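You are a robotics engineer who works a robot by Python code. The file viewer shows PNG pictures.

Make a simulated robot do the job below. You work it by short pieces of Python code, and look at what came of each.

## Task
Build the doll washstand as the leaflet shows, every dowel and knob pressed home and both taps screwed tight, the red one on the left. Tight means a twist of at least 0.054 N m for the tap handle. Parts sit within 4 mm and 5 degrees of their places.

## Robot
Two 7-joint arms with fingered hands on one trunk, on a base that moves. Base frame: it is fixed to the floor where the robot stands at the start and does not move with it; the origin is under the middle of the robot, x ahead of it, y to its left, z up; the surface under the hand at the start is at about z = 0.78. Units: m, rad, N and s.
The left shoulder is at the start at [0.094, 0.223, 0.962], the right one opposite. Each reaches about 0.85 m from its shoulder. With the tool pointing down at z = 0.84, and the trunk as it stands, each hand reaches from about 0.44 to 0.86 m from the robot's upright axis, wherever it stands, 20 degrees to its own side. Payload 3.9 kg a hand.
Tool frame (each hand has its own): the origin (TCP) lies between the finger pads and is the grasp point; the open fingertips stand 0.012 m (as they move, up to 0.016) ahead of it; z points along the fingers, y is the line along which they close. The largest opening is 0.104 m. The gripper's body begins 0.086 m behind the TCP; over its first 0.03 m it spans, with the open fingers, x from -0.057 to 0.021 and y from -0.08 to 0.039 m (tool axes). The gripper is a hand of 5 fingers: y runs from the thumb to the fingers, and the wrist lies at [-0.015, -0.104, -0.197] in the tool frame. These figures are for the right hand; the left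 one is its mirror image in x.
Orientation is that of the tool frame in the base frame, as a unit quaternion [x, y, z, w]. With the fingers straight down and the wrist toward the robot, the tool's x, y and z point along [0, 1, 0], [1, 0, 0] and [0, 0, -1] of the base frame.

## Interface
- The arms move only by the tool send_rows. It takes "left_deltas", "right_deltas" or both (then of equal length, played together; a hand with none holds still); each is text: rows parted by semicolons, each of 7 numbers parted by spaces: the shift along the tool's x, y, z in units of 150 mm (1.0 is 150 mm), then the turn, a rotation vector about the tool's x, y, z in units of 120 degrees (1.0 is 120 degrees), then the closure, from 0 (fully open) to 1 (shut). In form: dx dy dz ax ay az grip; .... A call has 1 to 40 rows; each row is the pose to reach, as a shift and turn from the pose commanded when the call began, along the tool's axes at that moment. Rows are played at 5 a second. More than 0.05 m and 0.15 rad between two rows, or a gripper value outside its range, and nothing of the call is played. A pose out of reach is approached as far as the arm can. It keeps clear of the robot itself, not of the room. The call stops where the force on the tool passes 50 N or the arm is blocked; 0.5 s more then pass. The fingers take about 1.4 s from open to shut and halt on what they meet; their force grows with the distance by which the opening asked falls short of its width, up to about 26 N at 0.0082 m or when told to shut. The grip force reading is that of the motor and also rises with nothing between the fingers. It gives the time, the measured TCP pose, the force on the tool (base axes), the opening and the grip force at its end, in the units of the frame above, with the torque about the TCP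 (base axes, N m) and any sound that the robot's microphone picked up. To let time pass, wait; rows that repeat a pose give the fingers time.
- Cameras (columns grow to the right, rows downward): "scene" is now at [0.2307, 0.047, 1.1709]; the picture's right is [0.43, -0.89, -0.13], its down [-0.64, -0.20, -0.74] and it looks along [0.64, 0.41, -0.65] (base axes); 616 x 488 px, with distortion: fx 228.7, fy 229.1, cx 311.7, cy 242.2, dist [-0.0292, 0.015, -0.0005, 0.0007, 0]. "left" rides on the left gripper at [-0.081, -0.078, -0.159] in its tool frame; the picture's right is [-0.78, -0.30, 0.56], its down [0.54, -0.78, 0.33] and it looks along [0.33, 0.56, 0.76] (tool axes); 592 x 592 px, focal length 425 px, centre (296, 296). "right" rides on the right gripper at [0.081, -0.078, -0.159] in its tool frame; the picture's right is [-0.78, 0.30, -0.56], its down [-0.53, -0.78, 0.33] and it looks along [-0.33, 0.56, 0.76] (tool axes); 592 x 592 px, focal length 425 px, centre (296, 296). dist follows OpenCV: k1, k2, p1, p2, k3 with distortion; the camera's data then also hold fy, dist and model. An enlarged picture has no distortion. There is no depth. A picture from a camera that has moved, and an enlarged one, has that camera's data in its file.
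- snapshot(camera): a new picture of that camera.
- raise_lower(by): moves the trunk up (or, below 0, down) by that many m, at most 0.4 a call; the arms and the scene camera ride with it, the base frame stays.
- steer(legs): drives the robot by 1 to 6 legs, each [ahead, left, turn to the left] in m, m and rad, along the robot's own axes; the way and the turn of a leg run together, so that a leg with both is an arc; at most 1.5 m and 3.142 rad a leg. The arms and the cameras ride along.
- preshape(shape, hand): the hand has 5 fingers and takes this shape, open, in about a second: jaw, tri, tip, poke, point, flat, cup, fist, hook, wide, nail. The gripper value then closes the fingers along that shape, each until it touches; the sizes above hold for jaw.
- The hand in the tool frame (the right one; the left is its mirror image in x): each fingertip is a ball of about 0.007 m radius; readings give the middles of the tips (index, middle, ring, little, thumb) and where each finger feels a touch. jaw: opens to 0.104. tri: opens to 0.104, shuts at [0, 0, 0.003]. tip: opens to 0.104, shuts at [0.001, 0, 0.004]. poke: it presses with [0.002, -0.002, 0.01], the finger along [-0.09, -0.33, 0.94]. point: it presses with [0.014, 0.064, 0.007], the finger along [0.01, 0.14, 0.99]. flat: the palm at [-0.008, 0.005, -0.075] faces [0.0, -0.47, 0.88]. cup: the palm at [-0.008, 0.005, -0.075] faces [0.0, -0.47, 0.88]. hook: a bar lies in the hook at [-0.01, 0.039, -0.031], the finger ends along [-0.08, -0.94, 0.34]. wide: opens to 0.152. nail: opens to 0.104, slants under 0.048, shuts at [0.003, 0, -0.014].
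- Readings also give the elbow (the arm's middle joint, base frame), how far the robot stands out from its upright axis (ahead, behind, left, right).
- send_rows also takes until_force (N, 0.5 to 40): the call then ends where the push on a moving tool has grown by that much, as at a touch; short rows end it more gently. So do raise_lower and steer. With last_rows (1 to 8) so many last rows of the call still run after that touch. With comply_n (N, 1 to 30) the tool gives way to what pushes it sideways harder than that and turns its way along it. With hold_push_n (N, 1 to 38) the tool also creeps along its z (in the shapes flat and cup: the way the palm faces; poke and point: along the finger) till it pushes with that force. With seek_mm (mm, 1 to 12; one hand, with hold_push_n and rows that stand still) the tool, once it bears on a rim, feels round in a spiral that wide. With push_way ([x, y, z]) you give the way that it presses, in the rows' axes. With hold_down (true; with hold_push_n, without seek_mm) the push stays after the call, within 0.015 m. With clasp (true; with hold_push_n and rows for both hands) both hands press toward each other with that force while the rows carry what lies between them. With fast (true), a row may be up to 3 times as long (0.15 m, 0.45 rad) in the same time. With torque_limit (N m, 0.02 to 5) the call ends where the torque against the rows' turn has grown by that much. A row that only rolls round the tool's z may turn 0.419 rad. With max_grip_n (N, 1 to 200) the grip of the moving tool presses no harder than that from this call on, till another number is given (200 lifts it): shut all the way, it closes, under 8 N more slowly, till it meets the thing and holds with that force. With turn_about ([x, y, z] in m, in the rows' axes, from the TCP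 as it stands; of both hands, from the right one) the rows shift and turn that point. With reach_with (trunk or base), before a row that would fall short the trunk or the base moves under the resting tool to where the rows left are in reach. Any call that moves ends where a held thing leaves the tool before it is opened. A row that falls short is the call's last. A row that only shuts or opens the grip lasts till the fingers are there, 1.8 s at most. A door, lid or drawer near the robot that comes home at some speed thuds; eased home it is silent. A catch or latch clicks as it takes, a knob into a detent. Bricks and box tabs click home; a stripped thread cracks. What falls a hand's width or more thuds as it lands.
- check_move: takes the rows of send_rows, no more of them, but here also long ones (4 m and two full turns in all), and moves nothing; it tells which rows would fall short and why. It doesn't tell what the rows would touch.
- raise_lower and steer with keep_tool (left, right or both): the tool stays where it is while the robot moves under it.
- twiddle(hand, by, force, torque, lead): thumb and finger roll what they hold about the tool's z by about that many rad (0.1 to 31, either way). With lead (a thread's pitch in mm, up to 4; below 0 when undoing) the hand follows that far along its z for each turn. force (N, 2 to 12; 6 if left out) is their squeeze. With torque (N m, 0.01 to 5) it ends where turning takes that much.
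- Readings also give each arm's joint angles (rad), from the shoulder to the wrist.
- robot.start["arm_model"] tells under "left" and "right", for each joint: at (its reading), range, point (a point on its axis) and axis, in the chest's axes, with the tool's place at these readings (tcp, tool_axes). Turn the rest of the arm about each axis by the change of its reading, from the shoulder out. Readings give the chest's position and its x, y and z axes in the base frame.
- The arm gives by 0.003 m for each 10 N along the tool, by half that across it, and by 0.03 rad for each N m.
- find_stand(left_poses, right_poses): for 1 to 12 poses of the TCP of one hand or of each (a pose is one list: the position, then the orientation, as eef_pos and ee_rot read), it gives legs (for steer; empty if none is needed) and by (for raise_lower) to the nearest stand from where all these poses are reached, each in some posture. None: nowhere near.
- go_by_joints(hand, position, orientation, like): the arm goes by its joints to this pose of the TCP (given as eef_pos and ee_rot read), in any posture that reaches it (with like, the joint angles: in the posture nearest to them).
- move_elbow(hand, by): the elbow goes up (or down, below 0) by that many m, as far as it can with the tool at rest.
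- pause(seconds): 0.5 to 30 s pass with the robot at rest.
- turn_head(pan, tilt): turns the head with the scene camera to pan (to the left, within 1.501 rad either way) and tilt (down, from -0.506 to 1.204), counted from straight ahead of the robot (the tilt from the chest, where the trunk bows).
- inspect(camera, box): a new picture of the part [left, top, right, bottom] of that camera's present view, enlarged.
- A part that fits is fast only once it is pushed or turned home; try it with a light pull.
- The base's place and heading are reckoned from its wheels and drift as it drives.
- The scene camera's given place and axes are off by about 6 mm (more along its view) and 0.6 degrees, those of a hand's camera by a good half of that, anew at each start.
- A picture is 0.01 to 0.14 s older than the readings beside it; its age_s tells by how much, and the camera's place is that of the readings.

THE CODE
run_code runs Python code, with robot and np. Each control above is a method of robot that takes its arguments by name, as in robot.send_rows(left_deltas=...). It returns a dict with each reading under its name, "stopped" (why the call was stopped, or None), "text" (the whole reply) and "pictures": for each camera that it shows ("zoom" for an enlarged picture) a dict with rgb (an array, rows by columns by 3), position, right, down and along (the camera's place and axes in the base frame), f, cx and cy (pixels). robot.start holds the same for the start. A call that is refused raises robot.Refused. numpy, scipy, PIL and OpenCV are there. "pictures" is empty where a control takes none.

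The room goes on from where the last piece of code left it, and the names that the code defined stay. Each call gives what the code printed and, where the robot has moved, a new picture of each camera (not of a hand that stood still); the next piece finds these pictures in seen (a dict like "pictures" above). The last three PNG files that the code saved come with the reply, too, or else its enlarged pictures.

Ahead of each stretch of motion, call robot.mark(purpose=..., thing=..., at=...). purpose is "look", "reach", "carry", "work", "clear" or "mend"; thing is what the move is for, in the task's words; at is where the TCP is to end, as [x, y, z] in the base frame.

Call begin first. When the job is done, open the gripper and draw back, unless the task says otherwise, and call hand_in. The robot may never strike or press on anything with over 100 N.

Request:
begin()

```text
The code runs in /workdir/runs/start0.
clock: 0.0
left_eef_pos: [0.3727, 0.4767, 1.0299]
left_ee_rot: [0.707, 0.707, -0.002, 0.0]
left_contact_force: [-0.6, 0.6, 0.1]
left_moment: [0.02, -0.03, 0.02]
left_opening: 0.1036
left_grasp_force: 0.1
left_shape: jaw
left_fingertips: [[-0.0068, 0.0585, 0.0033], [0.0107, 0.0591, 0.0039], [0.0288, 0.0603, 0.0005], [0.0436, 0.0578, -0.0196], [0.001, -0.0597, 0.0013]]
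left_joint angles: [0.546, 1.576, 0.749, 1.838, 1.67, -1.906, 0.286]
left_elbow: [0.1034, 0.5523, 0.9774]
right_eef_pos: [0.4316, 0.0688, 1.1062]
right_ee_rot: [0.707, 0.707, -0.001, 0.001]
right_contact_force: [0.5, 0.4, 0.5]
right_moment: [-0.03, 0.0, -0.01]
right_opening: 0.1039
right_grasp_force: 0.1
right_shape: jaw
right_fingertips: [[0.0059, 0.0584, 0.0029], [-0.011, 0.0596, 0.0047], [-0.0286, 0.0583, 0.0005], [-0.0429, 0.0569, -0.0187], [0.0001, -0.0582, 0.0016]]
right_joint angles: [2.513, 0.035, -1.129, 1.459, -1.627, 2.007, -1.73]
right_elbow: [0.3536, -0.2163, 1.1646]
trunk travel left (down, up): [-0.1, 0.291]
robot x, y, heading: [-0.0008, 0.0013, -0.004]
stands out: [0.508, 0.446, 0.612, 0.285]
chest position: [0.0571, 0.0022, 0.9727]
chest axes: [[0.9549, -0.0007, -0.297], [0.0, 1.0, -0.0025], [0.297, 0.0024, 0.9549]]
head pan, tilt: [0.471, 0.449]
at 0 s; pictures: scene, right, left
```

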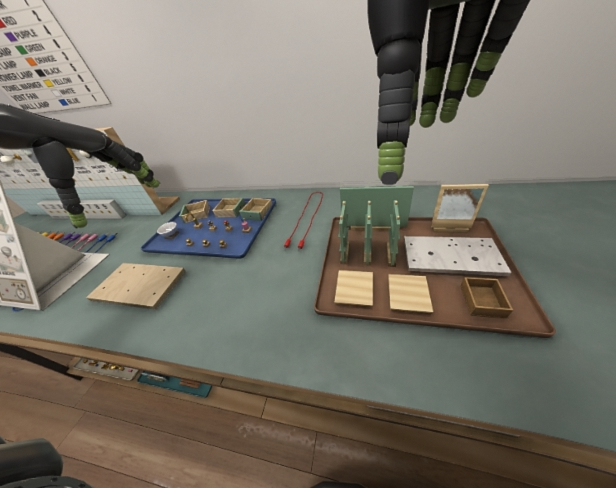

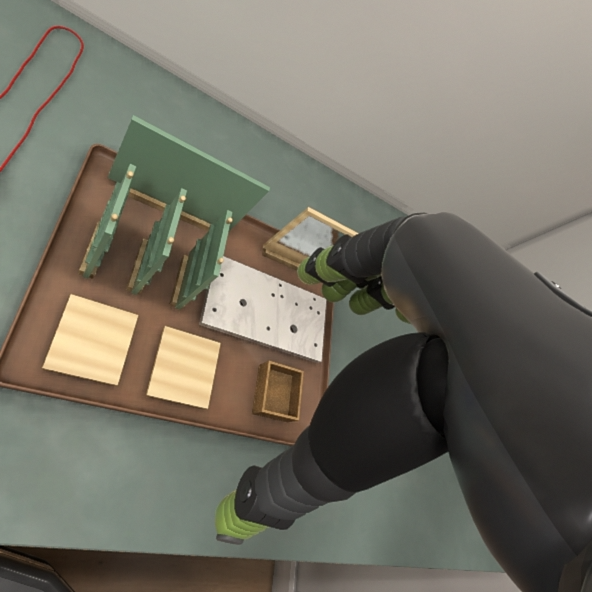

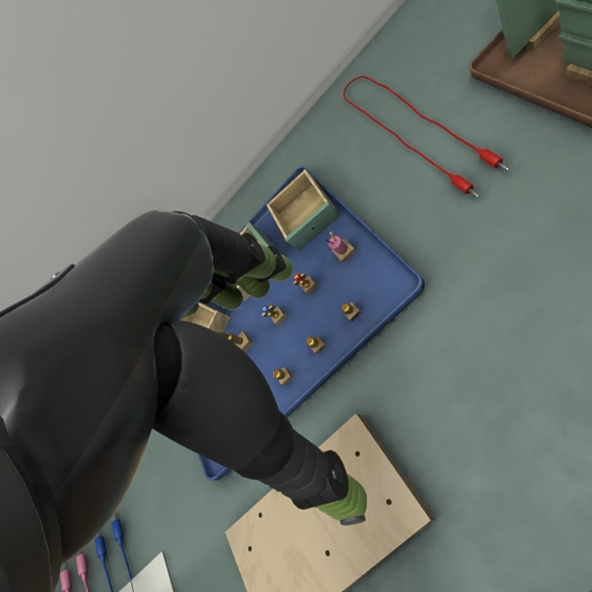

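```python
from PIL import Image
import cv2, json
print(robot.start.keys())
print(robot.start['arm_model'])
for k,v in robot.start['pictures'].items():
    print(k,{a:b for a,b in v.items() if a!='rgb'})
r=robot.inspect(camera='scene',box=[0,150,160,330])
Image.fromarray(r['pictures']['zoom']['rgb']).save('a.png')
print({a:b for a,b in r['pictures']['zoom'].items() if a!='rgb'}, r['pictures']['zoom']['rgb'].shape)
r=robot.inspect(camera='scene',box=[130,180,290,280])
Image.fromarray(r['pictures']['zoom']['rgb']).save('b.png')
r=robot.inspect(camera='scene',box=[310,170,560,340])
Image.fromarray(r['pictures']['zoom']['rgb']).save('c.png')
```

```text
dict_keys(['stopped', 'text', 'clock', 'left_eef_pos', 'left_ee_rot', 'left_contact_force', 'left_moment', 'left_opening', 'left_grasp_force', 'left_shape', 'left_fingertips', 'left_joint angles', 'left_elbow', 'right_eef_pos', 'right_ee_rot', 'right_contact_force', 'right_moment', 'right_opening', 'right_grasp_force', 'right_shape', 'right_fingertips', 'right_joint angles', 'right_elbow', 'trunk travel left (down, up)', 'robot x, y, heading', 'stands out', 'chest position', 'chest axes', 'head pan, tilt', 'pictures', 'arm_model'])
{'left': {'at': [0.54611, 1.57656, 0.74875, 1.83801, 1.67098, -1.90538, 0.28641], 'range': [[-1.15192, 2.96706], [-0.40143, 2.56563], [-2.56563, 2.56563], [0.03491, 2.51327], [-2.86234, 2.86234], [-2.00713, 2.00713], [-3.00197, 3.00197]], 'point': [[0.0381, 0.1511, 0.0006], [0.0381, 0.2207, 0.0008], [0.0377, 0.3189, 0.0015], [0.0423, 0.5481, 0.0224], [0.069, 0.5413, 0.1173], [0.1229, 0.4858, 0.3078], [0.1676, 0.4859, 0.2758]], 'axis': [[0.0007, -1.0, -0.0024], [0.8537, -0.0006, 0.5207], [0.0038, -1.0, -0.0073], [0.9626, 0.0056, -0.2708], [-0.2622, 0.2699, -0.9265], [-0.1639, -0.9586, -0.2329], [-0.8122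, -0.0029, 0.5834]], 'slides': [False, False, False, False, False, False, False], 'tcp': [0.2813, 0.4715, 0.1506], 'tool_axes': [[-0.0009, 1.0, 0.0036], [0.9547, -0.0002, 0.2975], [0.2975, 0.0037, -0.9547]]}, 'right': {'at': [2.51415, 0.03508, -1.12923, 1.45875, -1.62612, 2.00765, -1.73014], 'range': [[-1.15192, 2.96706], [-0.40143, 2.56563], [-2.56563, 2.56563], [0.03491, 2.51327], [-2.86234, 2.86234], [-2.00713, 2.00713], [-3.00197, 3.00197]], 'point': [[0.0384, -0.1559, -0.0001], [0.0384, -0.2254, -0.0003], [0.096, -0.229, 0.0793], [0.2237, -0.2194, 0.2706], [0.2108, -0.1357, 0.3216], [0.1571, 0.0479, 0.3971], [0.2018, 0.0481, 0.365]], 'axis': [[0.0007, -1.0, -0.0024], [0.8105, 0.002, -0.5858], [0.5855, -0.0366, 0.8099], [-0.7412, -0.4288, 0.5165], [-0.2608, 0.8929, 0.367], [-0.5766, 0.1608, -0.8011], [0.8119, 0.0034, -0.5837]], 'slides': [False, False, False, False, False, False, False], 'tcp': [0.3155, 0.0637, 0.2398], 'tool_axes': [[-0.0014, 1.0, 0.0037], [0.9548, 0.0003, 0.2972], [0.2971, 0.004, -0.9548]]}}
scene {'position': array([0.2307, 0.047 , 1.1709]), 'right': array([ 0.4329, -0.8916, -0.1324]), 'down': array([-0.637 , -0.1987, -0.7448]), 'along': array([ 0.6378,  0.4068, -0.654 ]), 'f': 228.7, 'cx': 311.7, 'cy': 242.2, 'fy': 229.1, 'dist': array([-0.0292,  0.015 , -0.0005,  0.0007,  0.    ]), 'model': 'radial', 'age_s': 0.133}
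right {'position': array([0.3543, 0.1512, 1.2654]), 'right': array([ 0.2972, -0.7764,  0.5558]), 'down': array([-0.7778, -0.5345, -0.3308]), 'along': array([ 0.5538, -0.334 , -0.7626]), 'f': 425.3, 'cx': 296.0, 'cy': 296.0, 'age_s': 0.115}
left {'position': array([0.2932, 0.3955, 1.1886]), 'right': array([-0.2984, -0.7761, -0.5556]), 'down': array([-0.7759,  0.5362, -0.3324]), 'along': array([ 0.5558,  0.3319, -0.7622]), 'f': 425.3, 'cx': 296.0, 'cy': 296.0, 'age_s': 0.099}
{'position': array([0.2307, 0.047 , 1.1709]), 'right': array([ 0.4329, -0.8916, -0.1324]), 'down': array([-0.637 , -0.1987, -0.7448]), 'along': array([ 0.6378,  0.4068, -0.654 ]), 'f': 611.5, 'cx': 849.9, 'cy': 249.2, 'age_s': 0.133} (488, 616, 3)
at 0 s; pictures: a.png, b.png, c.png
```

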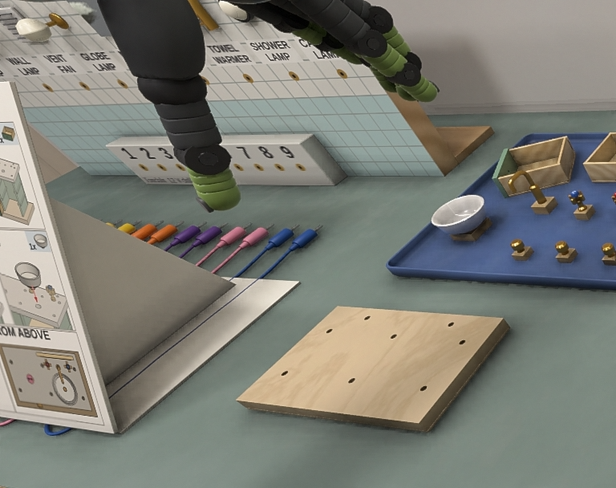

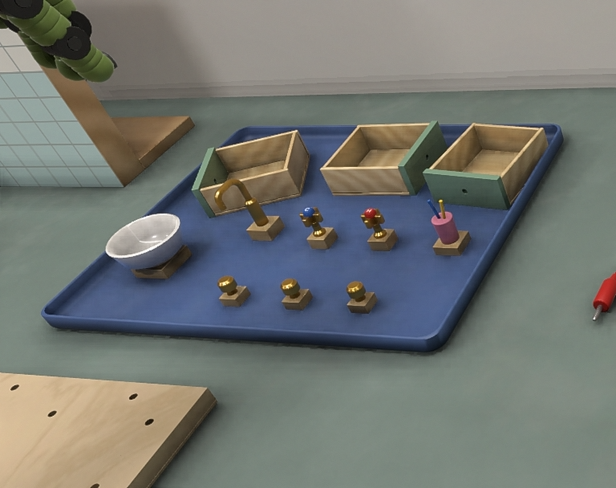

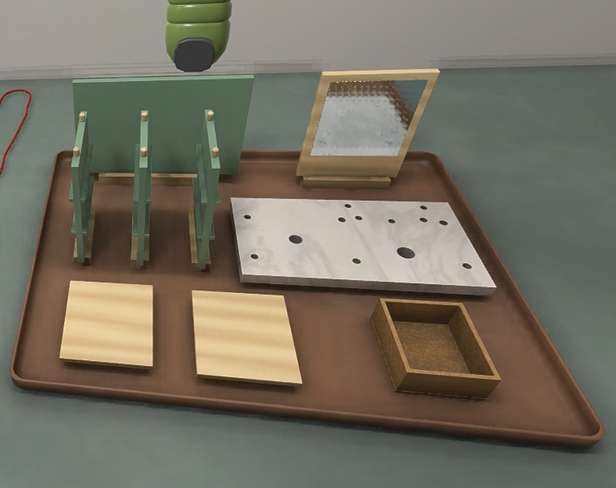

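```python
robot.mark(purpose='look',thing='leaflet',at=[0.3727,0.4767,1.0299])
r=robot.turn_head(pan=1.15,tilt=0.45)
print(r['text'])
```

```text
clock: 1.4
left_eef_pos: [0.3726, 0.4767, 1.0301]
left_ee_rot: [0.707, 0.707, -0.002, 0.0]
left_contact_force: [0.2, 0.4, -0.2]
left_moment: [-0.02, -0.02, -0.02]
left_opening: 0.1036
left_grasp_force: 0.1
left_shape: jaw
left_fingertips: [[-0.0068, 0.0585, 0.0033], [0.0107, 0.0591, 0.0039], [0.0288, 0.0603, 0.0005], [0.0436, 0.0578, -0.0196], [0.001, -0.0597, 0.0013]]
left_joint angles: [0.546, 1.578, 0.749, 1.836, 1.672, -1.906, 0.286]
left_elbow: [0.1043, 0.5497, 0.9802]
right_eef_pos: [0.4317, 0.0691, 1.1062]
right_ee_rot: [0.707, 0.707, -0.001, 0.001]
right_contact_force: [-0.3, -0.2, -0.6]
right_moment: [-0.03, 0.03, -0.01]
right_opening: 0.1039
right_grasp_force: 0.0
right_shape: jaw
right_fingertips: [[0.0059, 0.0584, 0.0029], [-0.011, 0.0596, 0.0047], [-0.0286, 0.0583, 0.0005], [-0.0429, 0.0569, -0.0187], [0.0001, -0.0582, 0.0016]]
right_joint angles: [2.515, 0.033, -1.129, 1.457, -1.627, 2.007, -1.731]
right_elbow: [0.3536, -0.2163, 1.1646]
trunk travel left (down, up): [-0.1, 0.291]
robot x, y, heading: [-0.0008, 0.0013, -0.004]
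stands out: [0.508, 0.446, 0.612, 0.285]
chest position: [0.057, 0.0022, 0.9727]
chest axes: [[0.9549, -0.0007, -0.297], [0.0, 1.0, -0.0025], [0.297, 0.0024, 0.9549]]
head pan, tilt: [1.148, 0.449]
at 1 s; pictures: scene
```

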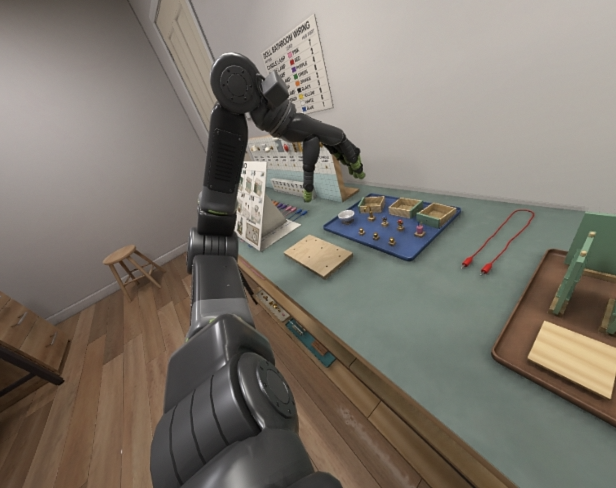

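```python
r=robot.inspect(camera='scene',box=[205,150,315,260])
Image.fromarray(r['pictures']['zoom']['rgb']).save('a.png')
print({a:b for a,b in r['pictures']['zoom'].items() if a!='rgb'}, r['pictures']['zoom']['rgb'].shape)
r=robot.inspect(camera='scene',box=[275,210,375,290])
Image.fromarray(r['pictures']['zoom']['rgb']).save('b.png')
print({a:b for a,b in r['pictures']['zoom'].items() if a!='rgb'}, r['pictures']['zoom']['rgb'].shape)
```

```text
{'position': array([0.1859, 0.0917, 1.1847]), 'right': array([ 0.8711, -0.4103, -0.2699]), 'down': array([-0.4373, -0.398 , -0.8064]), 'along': array([ 0.2235,  0.8205, -0.5261]), 'f': 1006.9, 'cx': 537.9, 'cy': 408.8, 'age_s': 0.12} (488, 616, 3)
{'position': array([0.1859, 0.0917, 1.1847]), 'right': array([ 0.8711, -0.4103, -0.2699]), 'down': array([-0.4373, -0.398 , -0.8064]), 'along': array([ 0.2235,  0.8205, -0.5261]), 'f': 1393.2, 'cx': 226.7, 'cy': 196.1, 'age_s': 0.12} (488, 616, 3)
at 1 s; pictures: a.png, b.png
```

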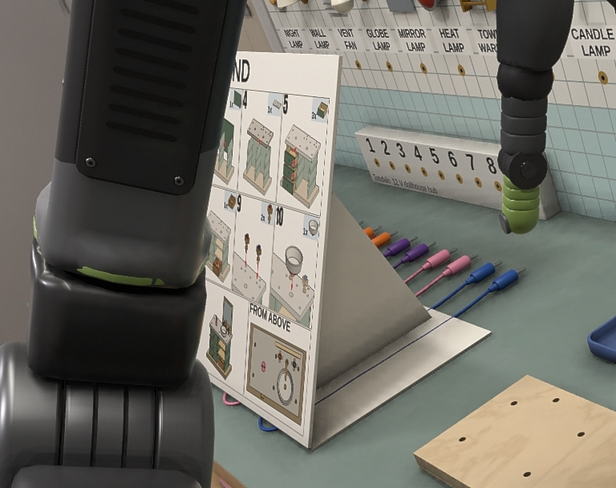

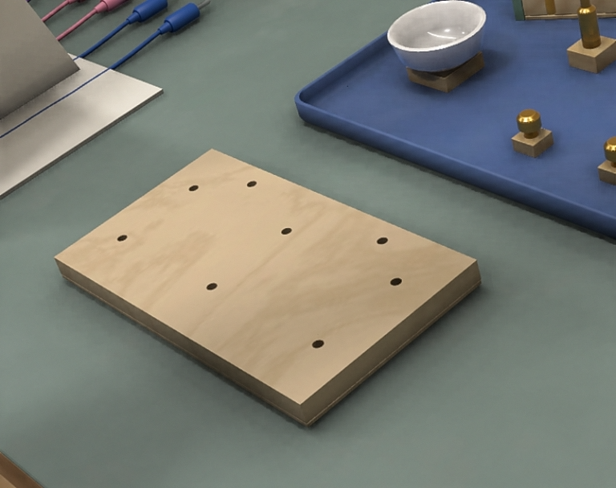

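```python
from scipy.spatial.transform import Rotation as Rot
np.set_printoptions(precision=4,suppress=True,linewidth=160)
def ray(p,u,v):
    fx=p['f']; fy=p.get('fy',fx)
    if 'dist' in p:
        K=np.array([[fx,0,p['cx']],[0,fy,p['cy']],[0,0,1]])
        x,y=cv2.undistortPoints(np.array([[[u,v]]],float),K,np.array(p['dist']))[0,0]
    else:
        x=(u-p['cx'])/fx; y=(v-p['cy'])/fy
    d=np.array(p['along'])+x*np.array(p['right'])+y*np.array(p['down'])
    return np.array(p['position']),d/np.linalg.norm(d)
def onz(p,u,v,z):
    o,d=ray(p,u,v); return o+d*(z-o[2])/d[2]
def proj(p,X):
    X=np.atleast_2d(X)-np.array(p['position'])
    a=X@np.array(p['along']); x=X@np.array(p['right'])/a; y=X@np.array(p['down'])/a
    if 'dist' in p:
        k1,k2,p1,p2,k3=p['dist']; r2=x*x+y*y; g=1+k1*r2+k2*r2*r2+k3*r2**3
        x,y=x*g+2*p1*x*y+p2*(r2+2*x*x), y*g+p1*(r2+2*y*y)+2*p2*x*y
    return np.stack([p['cx']+p['f']*x,p['cy']+p.get('fy',p['f'])*y],1)
def tri(obs):
    A=np.zeros((3,3));b=np.zeros(3);R=[]
    for p,u,v in obs:
        o,d=ray(p,u,v);M=np.eye(3)-np.outer(d,d);A+=M;b+=M@o;R.append((o,M))
    X=np.linalg.solve(A,b)
    return X,[round(float(np.linalg.norm(M@(X-o))),4) for o,M in R]
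def zoom(cam,box,name=None):
    r=robot.inspect(camera=cam,box=[int(round(b)) for b in box]);p=r['pictures']['zoom']
    if name: Image.fromarray(p['rgb']).save(name)
    return p
S0=robot.start['pictures']['scene'];L0=robot.start['pictures']['left'];R0=robot.start['pictures']['right']
S1=seen['scene']
zb=zoom('scene',[275,210,375,290])
for uv in [(212,149),(476,260),(301,404),(54,258)]:
    print('base corner',onz(zb,*uv,0.795))
print(tri([(zb,476,260),(L0,357,414)]),tri([(zb,301,404),(L0,431,519)]),tri([(zb,212,149),(L0,225,532)]))
for nm,uv in dict(browntray_fl=(316,312),browntray_fr=(553,335),browntray_bl=(333,217),browntray_br=(486,218),blue_fl=(141,250),blue_fr=(243,257),blue_br=(276,199),leaf_r=(40,310),edge1=(10,332),edge2=(600,450),edge3=(300,387),wall=(300,188)).items():
    print(nm,onz(S0,*uv,0.78))
```

```text
base corner [0.3659 0.7503 0.795 ]
base corner [0.4149 0.5563 0.795 ]
base corner [0.3066 0.5276 0.795 ]
base corner [0.2568 0.7212 0.795 ]
(array([0.4144, 0.5497, 0.8003]), [0.0025, 0.0025]) (array([0.3094, 0.5261, 0.7953]), [0.0031, 0.0031]) (array([0.3693, 0.7456, 0.7966]), [0.0046, 0.0046])
browntray_fl [0.4302 0.1926 0.78  ]
browntray_fr [ 0.5283 -0.1751  0.78  ]
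browntray_bl [0.7312 0.2782 0.78  ]
browntray_br [ 0.831  -0.1025  0.78  ]
blue_fl [0.425  0.7715 0.78  ]
blue_fr [0.5057 0.438  0.78  ]
blue_br [0.7785 0.5102 0.78  ]
leaf_r [0.1904 0.8196 0.78  ]
edge1 [0.1361 0.8113 0.78  ]
edge2 [ 0.3899 -0.1839  0.78  ]
edge3 [0.3033 0.1606 0.78  ]
wall [0.8672 0.4618 0.78  ]
at 1 s; pictures: 009_zoom.png
```

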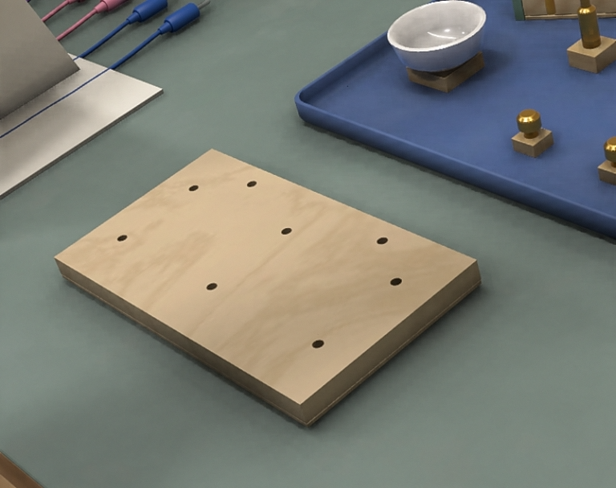

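```python
zr1=zoom('right',[60,100,280,320],'a.png')
zr2=zoom('right',[180,190,370,380],'b.png')
zr3=zoom('right',[30,250,330,450],'c.png')
```

```text
at 1 s; pictures: a.png, b.png, c.png
```

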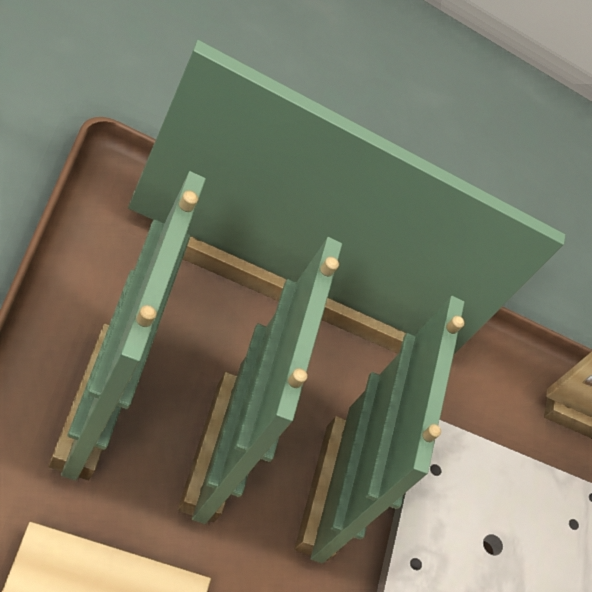

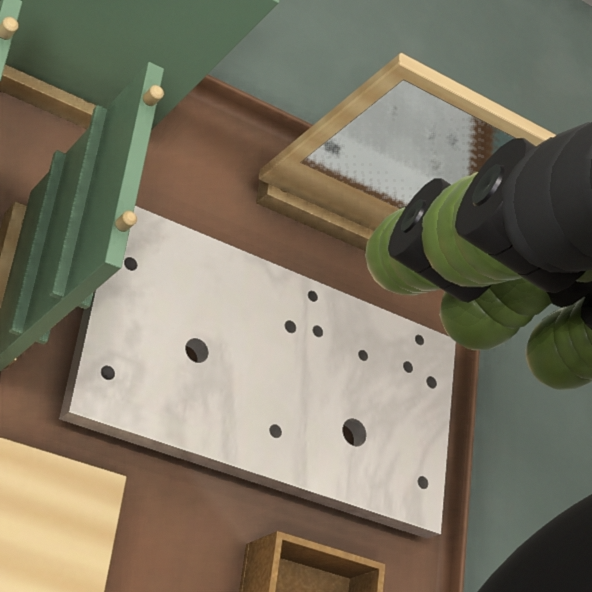

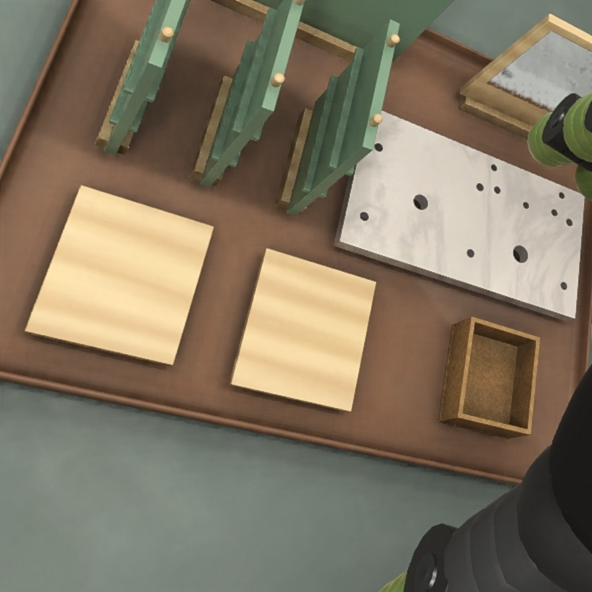

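```python
zl1=zoom('left',[220,260,370,410],'a.png')
zl2=zoom('left',[240,160,370,290],'b.png')
zl3=zoom('left',[220,390,440,592],'c.png')
```

```text
at 1 s; pictures: a.png, b.png, c.png
```

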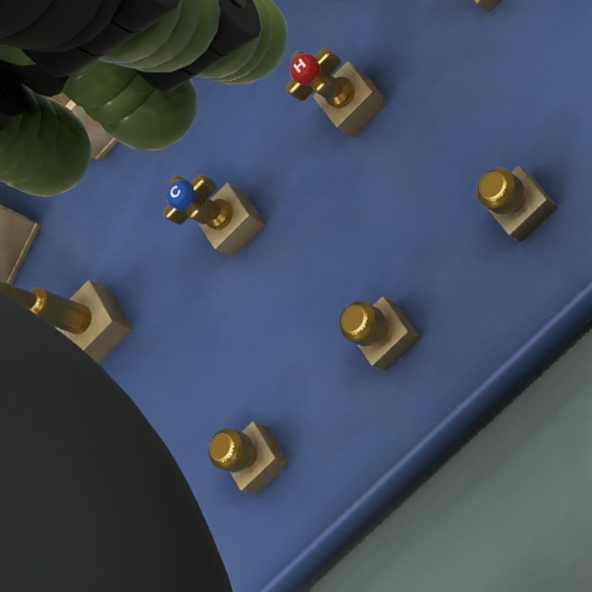

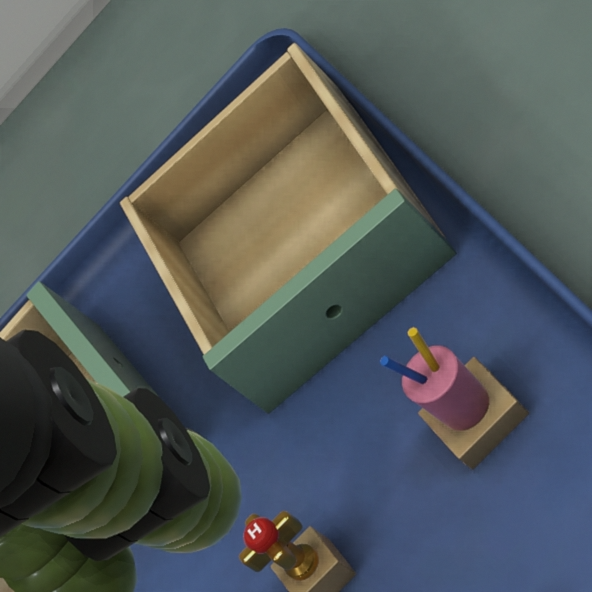

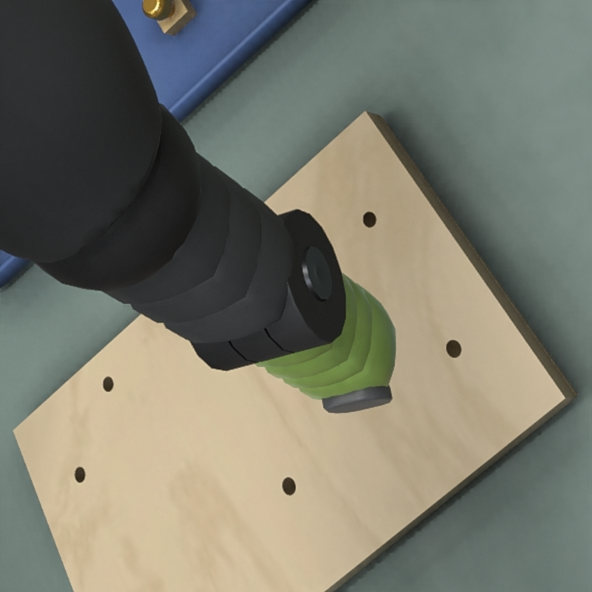

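```python
AM=robot.start['arm_model']
def fk_chest(hand,q):
    m=AM[hand]; pts=np.array(m['point'],float).copy(); ax=np.array(m['axis'],float).copy(); ax/=np.linalg.norm(ax,axis=1)[:,None]
    tcp=np.array(m['tcp'],float); T=np.array(m['tool_axes'],float).T.copy()
    dq=np.array(q)-np.array(m['at'])
    for i in range(7):
        R=Rot.from_rotvec(ax[i]*dq[i]).as_matrix(); o=pts[i].copy()
        pts[i+1:]=(pts[i+1:]-o)@R.T+o; ax[i+1:]=ax[i+1:]@R.T; tcp=R@(tcp-o)+o; T=R@T
    return tcp,T,pts,ax
def chest(r):
    return np.array(r['chest position']),np.array(r['chest axes']).T
def fk(hand,q,ch):
    t,T,p,a=fk_chest(hand,q); c,C=ch
    return C@t+c,C@T,p@C.T+c,a@C.T
ch0=chest(robot.start)
for h in ('left','right'):
    t,T,p,a=fk(h,robot.start[h+'_joint angles'],ch0)
    print(t,robot.start[h+'_eef_pos']);print(T);print(p)
TH=0.25
def ab2xy(a,b): return np.array([a*np.cos(TH)-b*np.sin(TH),a*np.sin(TH)+b*np.cos(TH)])
def xy2ab(p): return np.array([p[0]*np.cos(TH)+p[1]*np.sin(TH),-p[0]*np.sin(TH)+p[1]*np.cos(TH)]+list(p[2:]))
zs=zoom('scene',[310,170,560,340])
print(robot.start['text'][-300:])
import inspect as _i
print([m for m in dir(robot) if not m.startswith('_')])
```

```text
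[0.3704 0.4741 1.0316] [0.3727, 0.4767, 1.0299]
[[-0.0002  1.      0.0003]
 [ 1.      0.0003  0.0016]
 [ 0.0016  0.0003 -1.    ]]
[[0.0937 0.1533 0.9616]
 [0.0937 0.2229 0.9616]
 [0.0936 0.3211 0.9621]
 [0.1042 0.5503 0.98  ]
 [0.1579 0.5438 1.0627]
 [0.2659 0.4888 1.2288]
 [0.299  0.4888 1.1849]]
[0.4298 0.0664 1.1076] [0.4316, 0.0688, 1.1062]
[[-0.0005  1.     -0.    ]
 [ 1.      0.0006  0.0022]
 [ 0.0022  0.0001 -1.    ]]
[[ 0.0937 -0.1537  0.9616]
 [ 0.0937 -0.2232  0.9616]
 [ 0.1724 -0.2267  1.0204]
 [ 0.3513 -0.2167  1.1649]
 [ 0.3542 -0.1329  1.2172]
 [ 0.3253  0.051   1.3048]
 [ 0.3585  0.0511  1.2609]]
3, 1.1646]
trunk travel left (down, up): [-0.1, 0.291]
robot x, y, heading: [-0.0008, 0.0013, -0.004]
stands out: [0.508, 0.446, 0.612, 0.285]
chest position: [0.0571, 0.0022, 0.9727]
chest axes: [[0.9549, -0.0007, -0.297], [0.0, 1.0, -0.0025], [0.297, 0.0024, 0.9549]]
head pan, tilt: [0.471, 0.449]
['Refused', 'start']
at 1 s; pictures: 016_zoom.png
```

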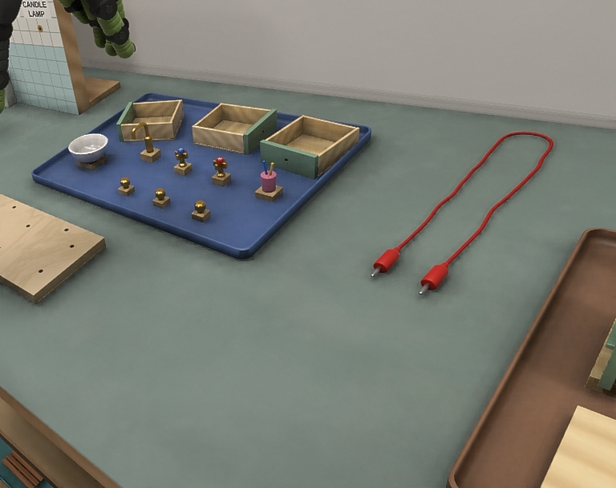

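```python
for nm,uv in dict(stool1=(160,287),stool2=(128,303),wood=(62,381),wood2=(70,340),tableleg=(250,290)).items():
    print(nm,xy2ab(onz(S1,*uv,0.0)))
print(xy2ab(onz(S1,62,381,0.4)),xy2ab(onz(S1,62,381,0.75)))
for uv in [(261,251),(237,236)]: print('leaflet',xy2ab(onz(S1,*uv,0.78)))
```

```text
stool1 [-0.2259  2.6171  0.    ]
stool2 [-0.5374  2.6796  0.    ]
wood [-0.9793  2.0875  0.    ]
wood2 [-1.017   2.6238  0.    ]
tableleg [0.4105 1.6575 0.    ]
[-0.5801  1.3972  0.4   ] [-0.2309  0.7931  0.75  ]
leaflet [0.3937 0.7471 0.78  ]
leaflet [0.388  0.9658 0.78  ]
at 1 s; pictures: none, as the robot has not moved
```

```python
def pose2d(r): return np.array(r['robot x, y, heading'],float)
def leg_to(cur,x,y,th):
    d=np.array([x-cur[0],y-cur[1]]); dth=th-cur[2]
    a=-(cur[2]+dth/2); v=np.array([d[0]*np.cos(a)-d[1]*np.sin(a),d[0]*np.sin(a)+d[1]*np.cos(a)])
    s=np.sinc(dth/2/np.pi)
    return [float(v[0]/s),float(v[1]/s),float(dth)]
def brief(r,hands=('left','right')):
    print('t',r.get('clock'),'stopped:',r['stopped'],'base',r.get('robot x, y, heading'))
    for h in hands:
        if h+'_eef_pos' in r:
            print(h,'pos',r[h+'_eef_pos'],'ab',xy2ab(r[h+'_eef_pos']),'q',r[h+'_ee_rot'],'F',r[h+'_contact_force'],'M',r[h+'_moment'],'open',r[h+'_opening'],'gf',r[h+'_grasp_force'],'j',r[h+'_joint angles'])
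    known=('clock','left_','right_','trunk travel','robot x','stands out','chest ','head pan')
    for ln in r['text'].split('\n'):
        if not ln.startswith(known) or 'touch' in ln or 'mean' in ln: print('  >',ln)
tx,ty=ab2xy(-0.10,0.50)
leg=leg_to(pose2d(r),tx,ty,TH) if 'robot x, y, heading' in r else leg_to(pose2d(robot.start),tx,ty,TH)
print(leg)
p=ab2xy(0.27,0.977)
robot.mark(purpose='look',thing='leaflet and base board',at=[p[0],p[1],1.03])
r=robot.steer(legs=[leg]); brief(r); last=r
r=robot.turn_head(pan=0.35,tilt=0.55); last=r
```

```text
[-0.1623256200232545, 0.4832168686775481, 0.254]
t 5.0 stopped: None base [-0.217, 0.4495, 0.259]
left pos [0.0203, 1.0016, 1.0295] ab [0.2675 0.9654 1.0295] q [0.611, 0.792, -0.002, 0.001] F [0.3, 0.1, -0.5] M [0.0, -0.04, 0.03] open 0.1036 gf 0.1 j [0.546, 1.576, 0.749, 1.836, 1.672, -1.906, 0.286]
right pos [0.1828, 0.6228, 1.1063] ab [0.3312 0.5582 1.1063] q [0.611, 0.792, -0.002, 0.001] F [0.1, 0.5, 0.2] M [-0.01, -0.03, 0.0] open 0.1039 gf 0.1 j [2.515, 0.033, -1.129, 1.456, -1.627, 2.007, -1.731]
at 7 s; pictures: scene, right, left
```

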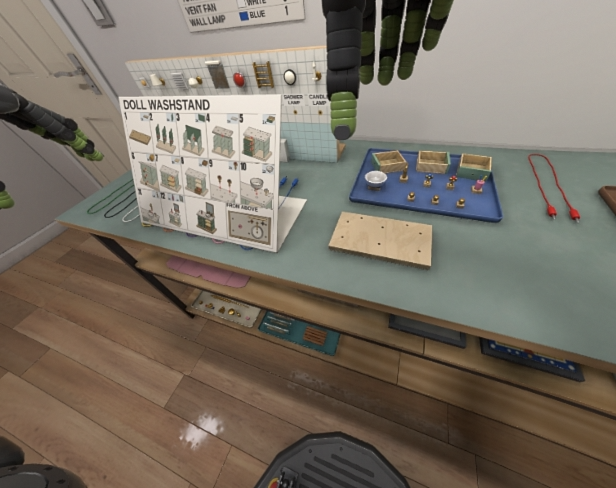

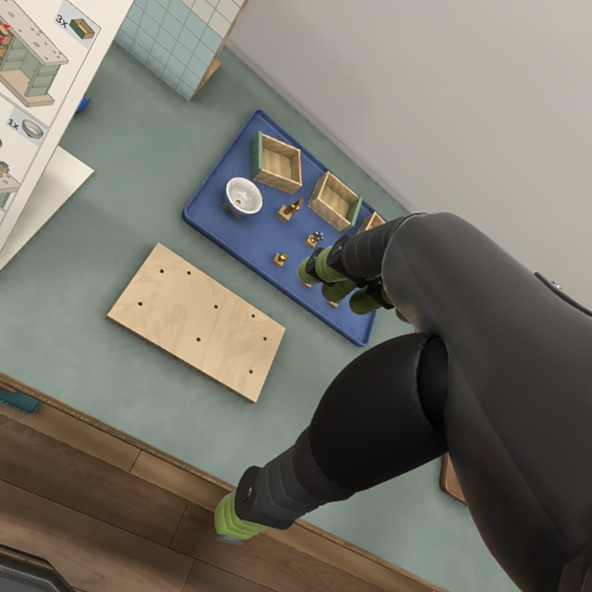

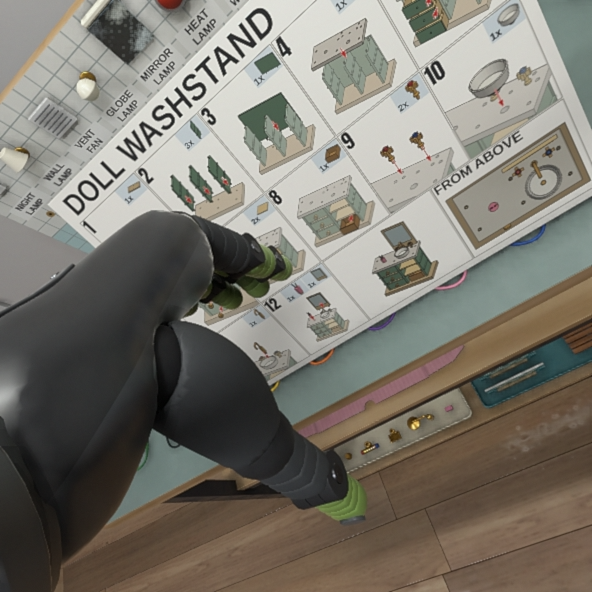

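```python
S2,R2,L2=seen['scene'],seen['right'],seen['left']
# leaflet plane from corners
TL,e1=tri([(S2,119,97),(L2,48,203)]); BR_=onz(S2,277,252,0.78); 
print(xy2ab(TL),e1,xy2ab(BR_), xy2ab(onz(S2,142,222,0.78)))
BL_=onz(S2,142,222,0.78)
ex=(BR_-BL_);W=np.linalg.norm(ex);ex/=W
ey=(BL_-TL);ey-=ex*(ey@ex);H=np.linalg.norm(ey);ey/=H
print(W,H)
def rect(cam,view,u0,v0,u1,v1,ppm=7000):
    O=BL_-ey*H
    c=np.array([O+ex*u+ey*v for u in(u0,u1) for v in(v0,v1)])
    px=proj(view,c); lo=px.min(0)-3; hi=px.max(0)+3
    Hh,Ww=view['rgb'].shape[:2]
    z=zoom(cam,[max(0,lo[0]),max(0,lo[1]),min(Ww,hi[0]),min(Hh,hi[1])])
    U,V=np.meshgrid(np.arange(u0,u1,1/ppm),np.arange(v0,v1,1/ppm))
    X=O+U[...,None]*ex+V[...,None]*ey
    q=proj(z,X.reshape(-1,3)).reshape(U.shape+(2,)).astype(np.float32)
    return cv2.remap(z['rgb'],q[...,0],q[...,1],cv2.INTER_CUBIC)
Image.fromarray(rect('scene',S2,-0.01,-0.01,W+0.01,H+0.01,3000)).save('a.png')
Image.fromarray(rect('left',L2,-0.01,-0.01,W+0.01,H+0.01,3000)).save('b.png')
```

```text
[0.5233 1.1353 1.0492] [0.0011, 0.0011] [0.3948 0.7404 0.78  ] [0.3928 1.1644 0.78  ]
0.4240201331925869 0.29908407734294334
at 7 s; pictures: a.png, b.png
```

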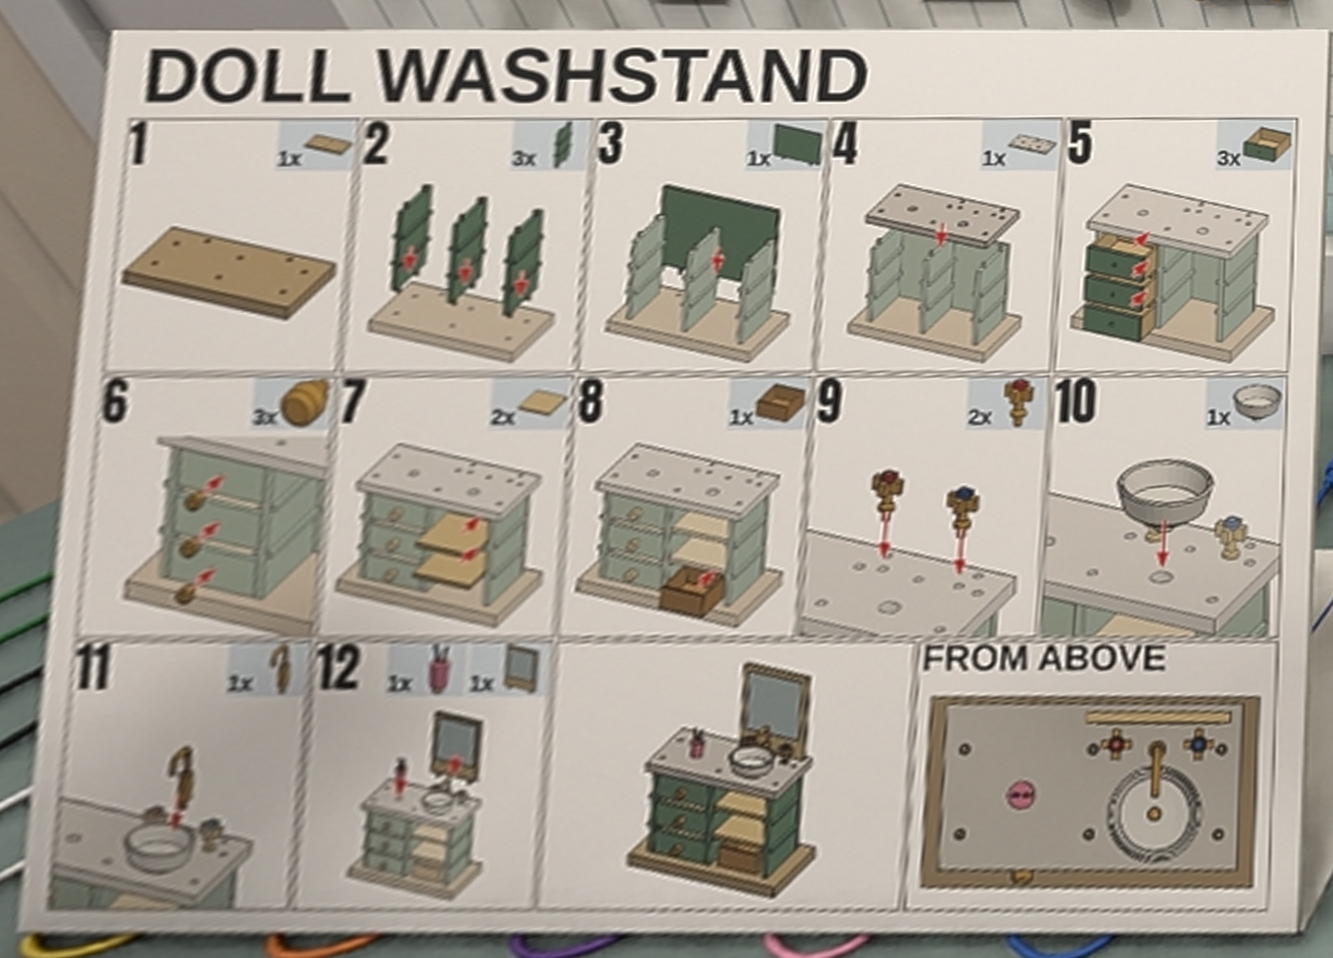

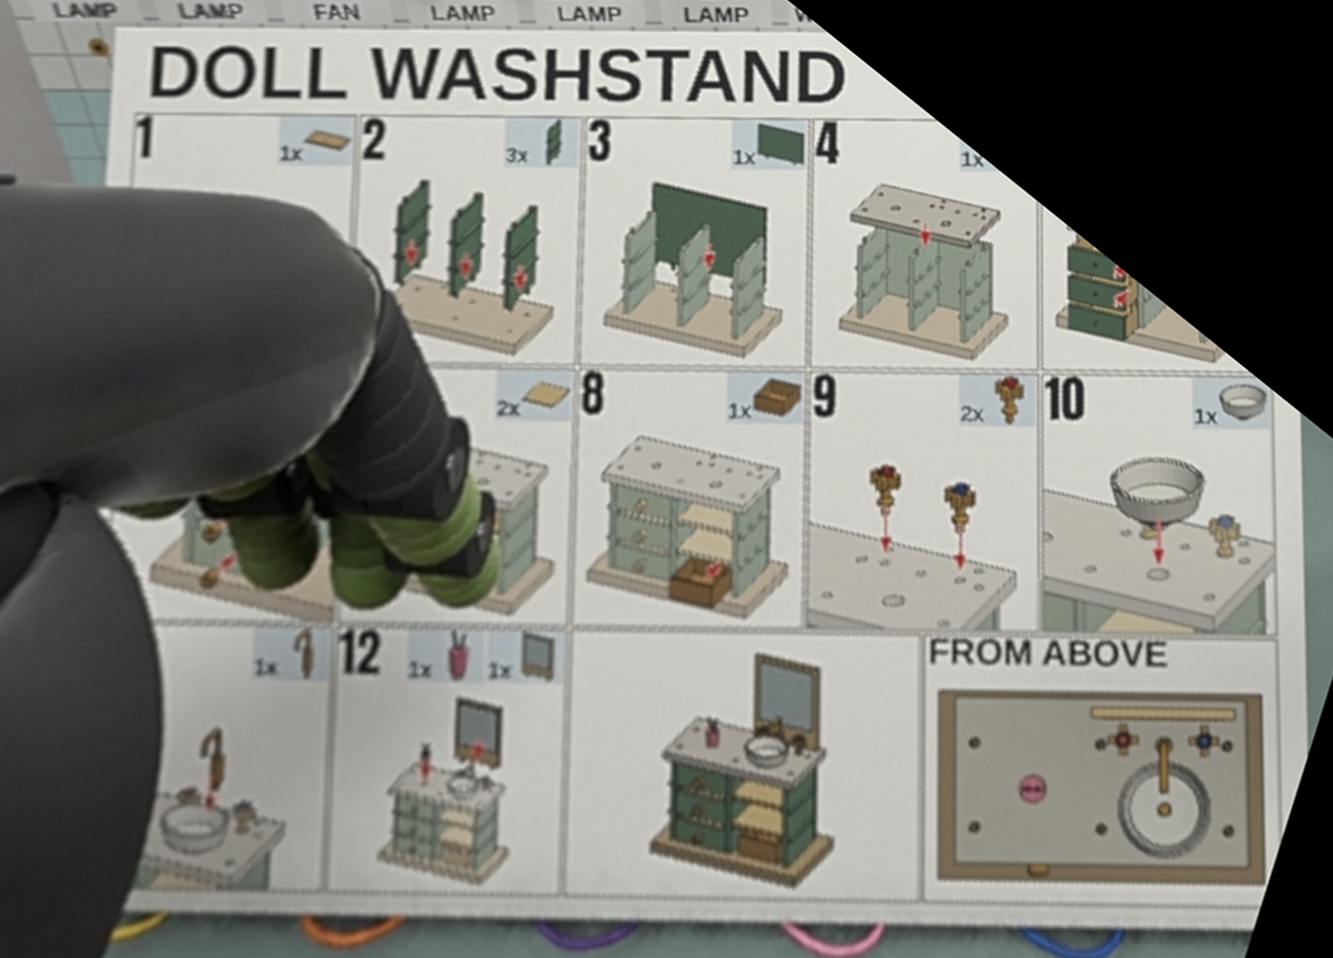

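```python
def cell(cam,view,x0,y0,x1,y1,ppm=8000):
    return rect(cam,view,x0/3000-0.01,y0/3000-0.01,x1/3000-0.01,y1/3000-0.01,ppm)
def hcat(ims):
    h=max(i.shape[0] for i in ims)
    return np.hstack([np.pad(i,((0,h-i.shape[0]),(0,4),(0,0))) for i in ims])
Image.fromarray(hcat([cell('left',L2,350,110,585,370),cell('left',L2,580,110,815,370)])).save('a.png')
Image.fromarray(hcat([cell('left',L2,810,110,1045,370),cell('scene',S2,1050,110,1300,375)])).save('b.png')
Image.fromarray(hcat([cell('left',L2,630,635,870,895),cell('left',L2,920,635,1280,895)])).save('c.png')
```

```text
at 7 s; pictures: a.png, b.png, c.png
```

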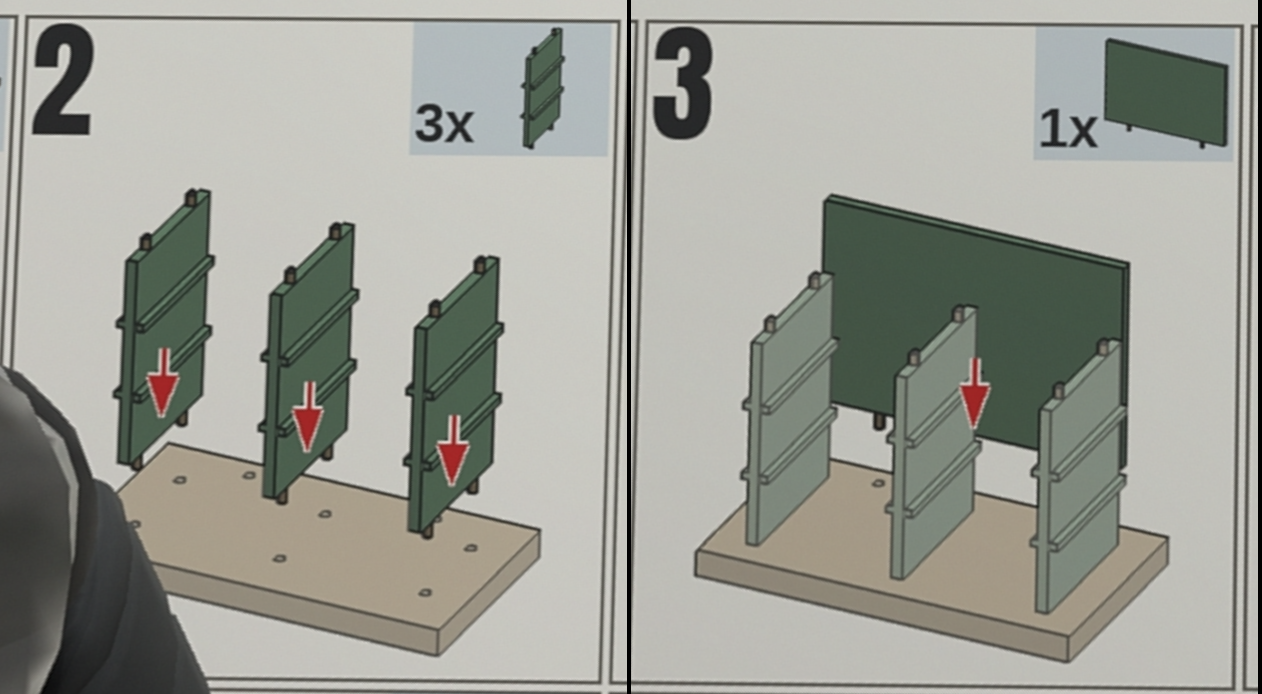

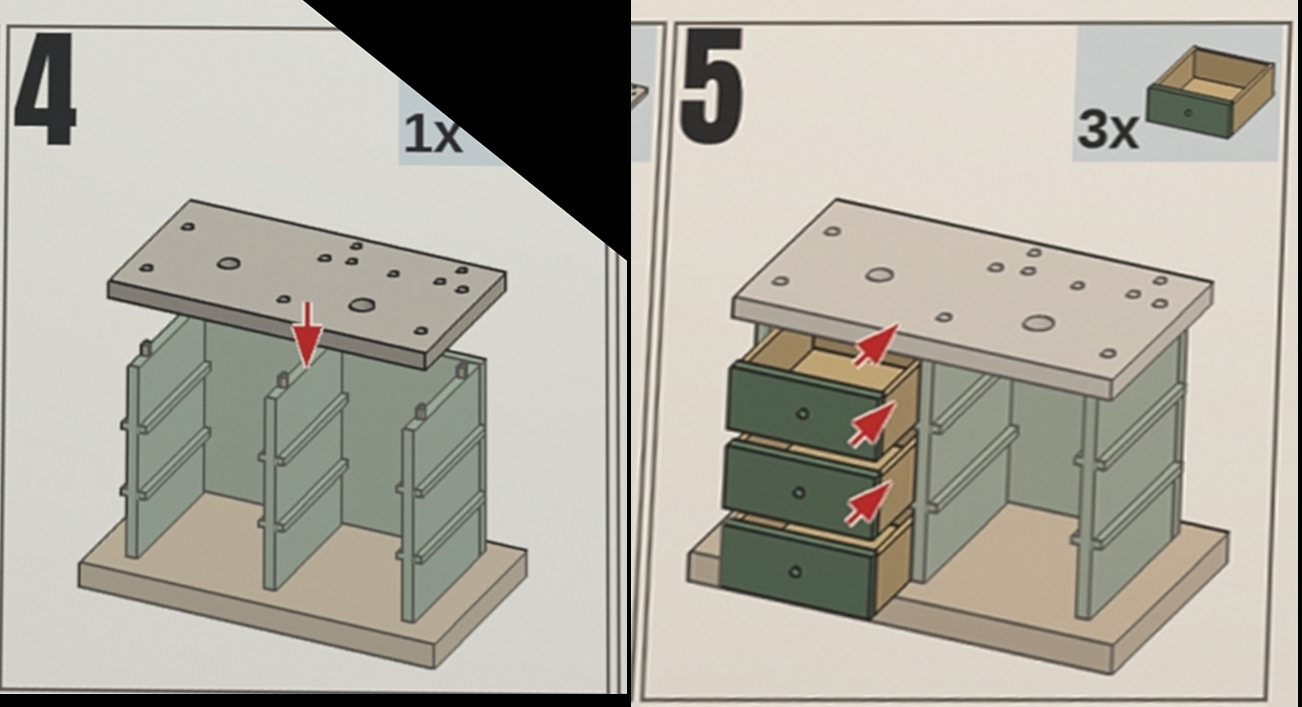

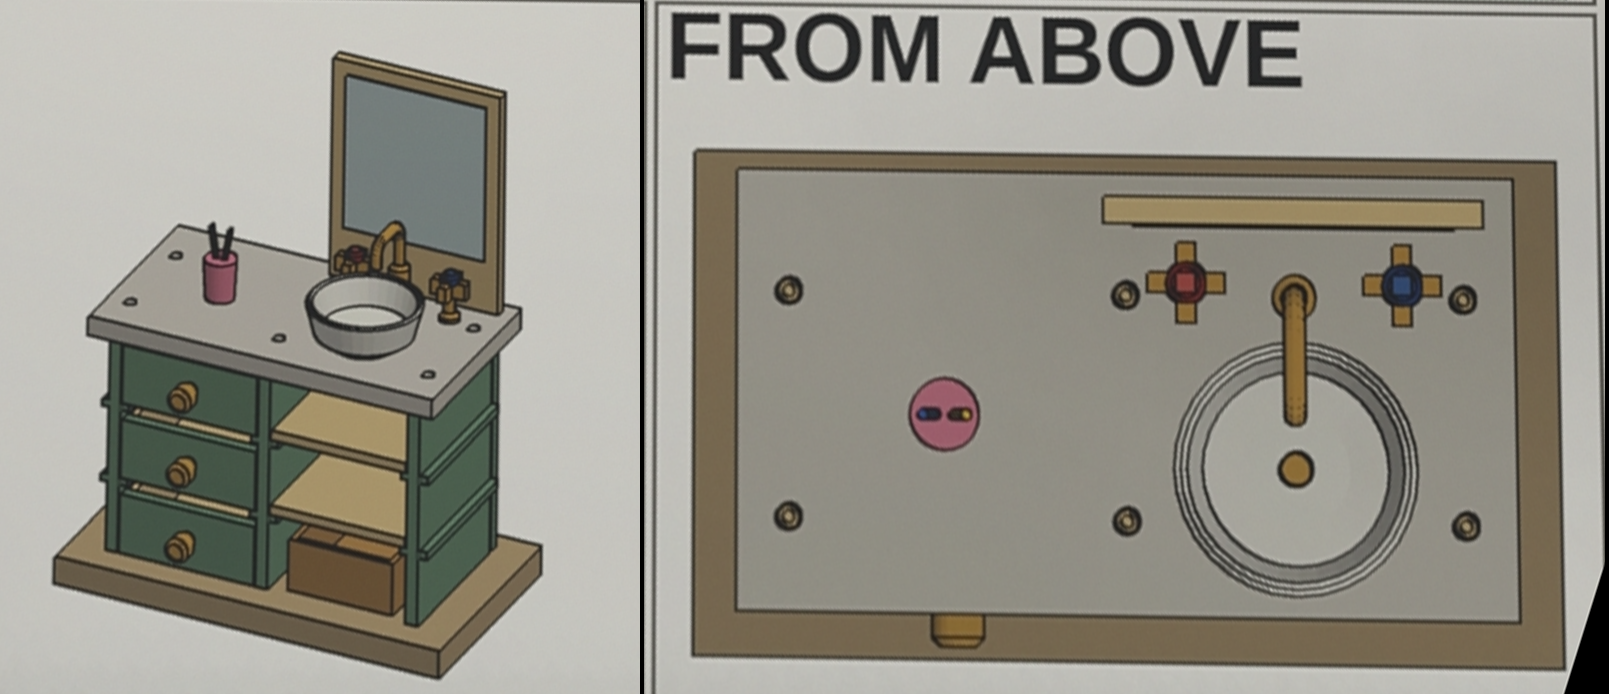

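```python
Image.fromarray(hcat([cell('scene',S2,90,370,335,640),cell('scene',S2,325,370,575,640)])).save('a.png')
Image.fromarray(hcat([cell('left',L2,570,370,810,630),cell('left',L2,805,370,1045,630)])).save('b.png')
Image.fromarray(hcat([cell('left',L2,1040,370,1280,635,6000),cell('left',L2,130,625,335,895,6000),cell('left',L2,325,625,570,895,6000)])).save('c.png')
```

```text
at 7 s; pictures: a.png, b.png, c.png
```

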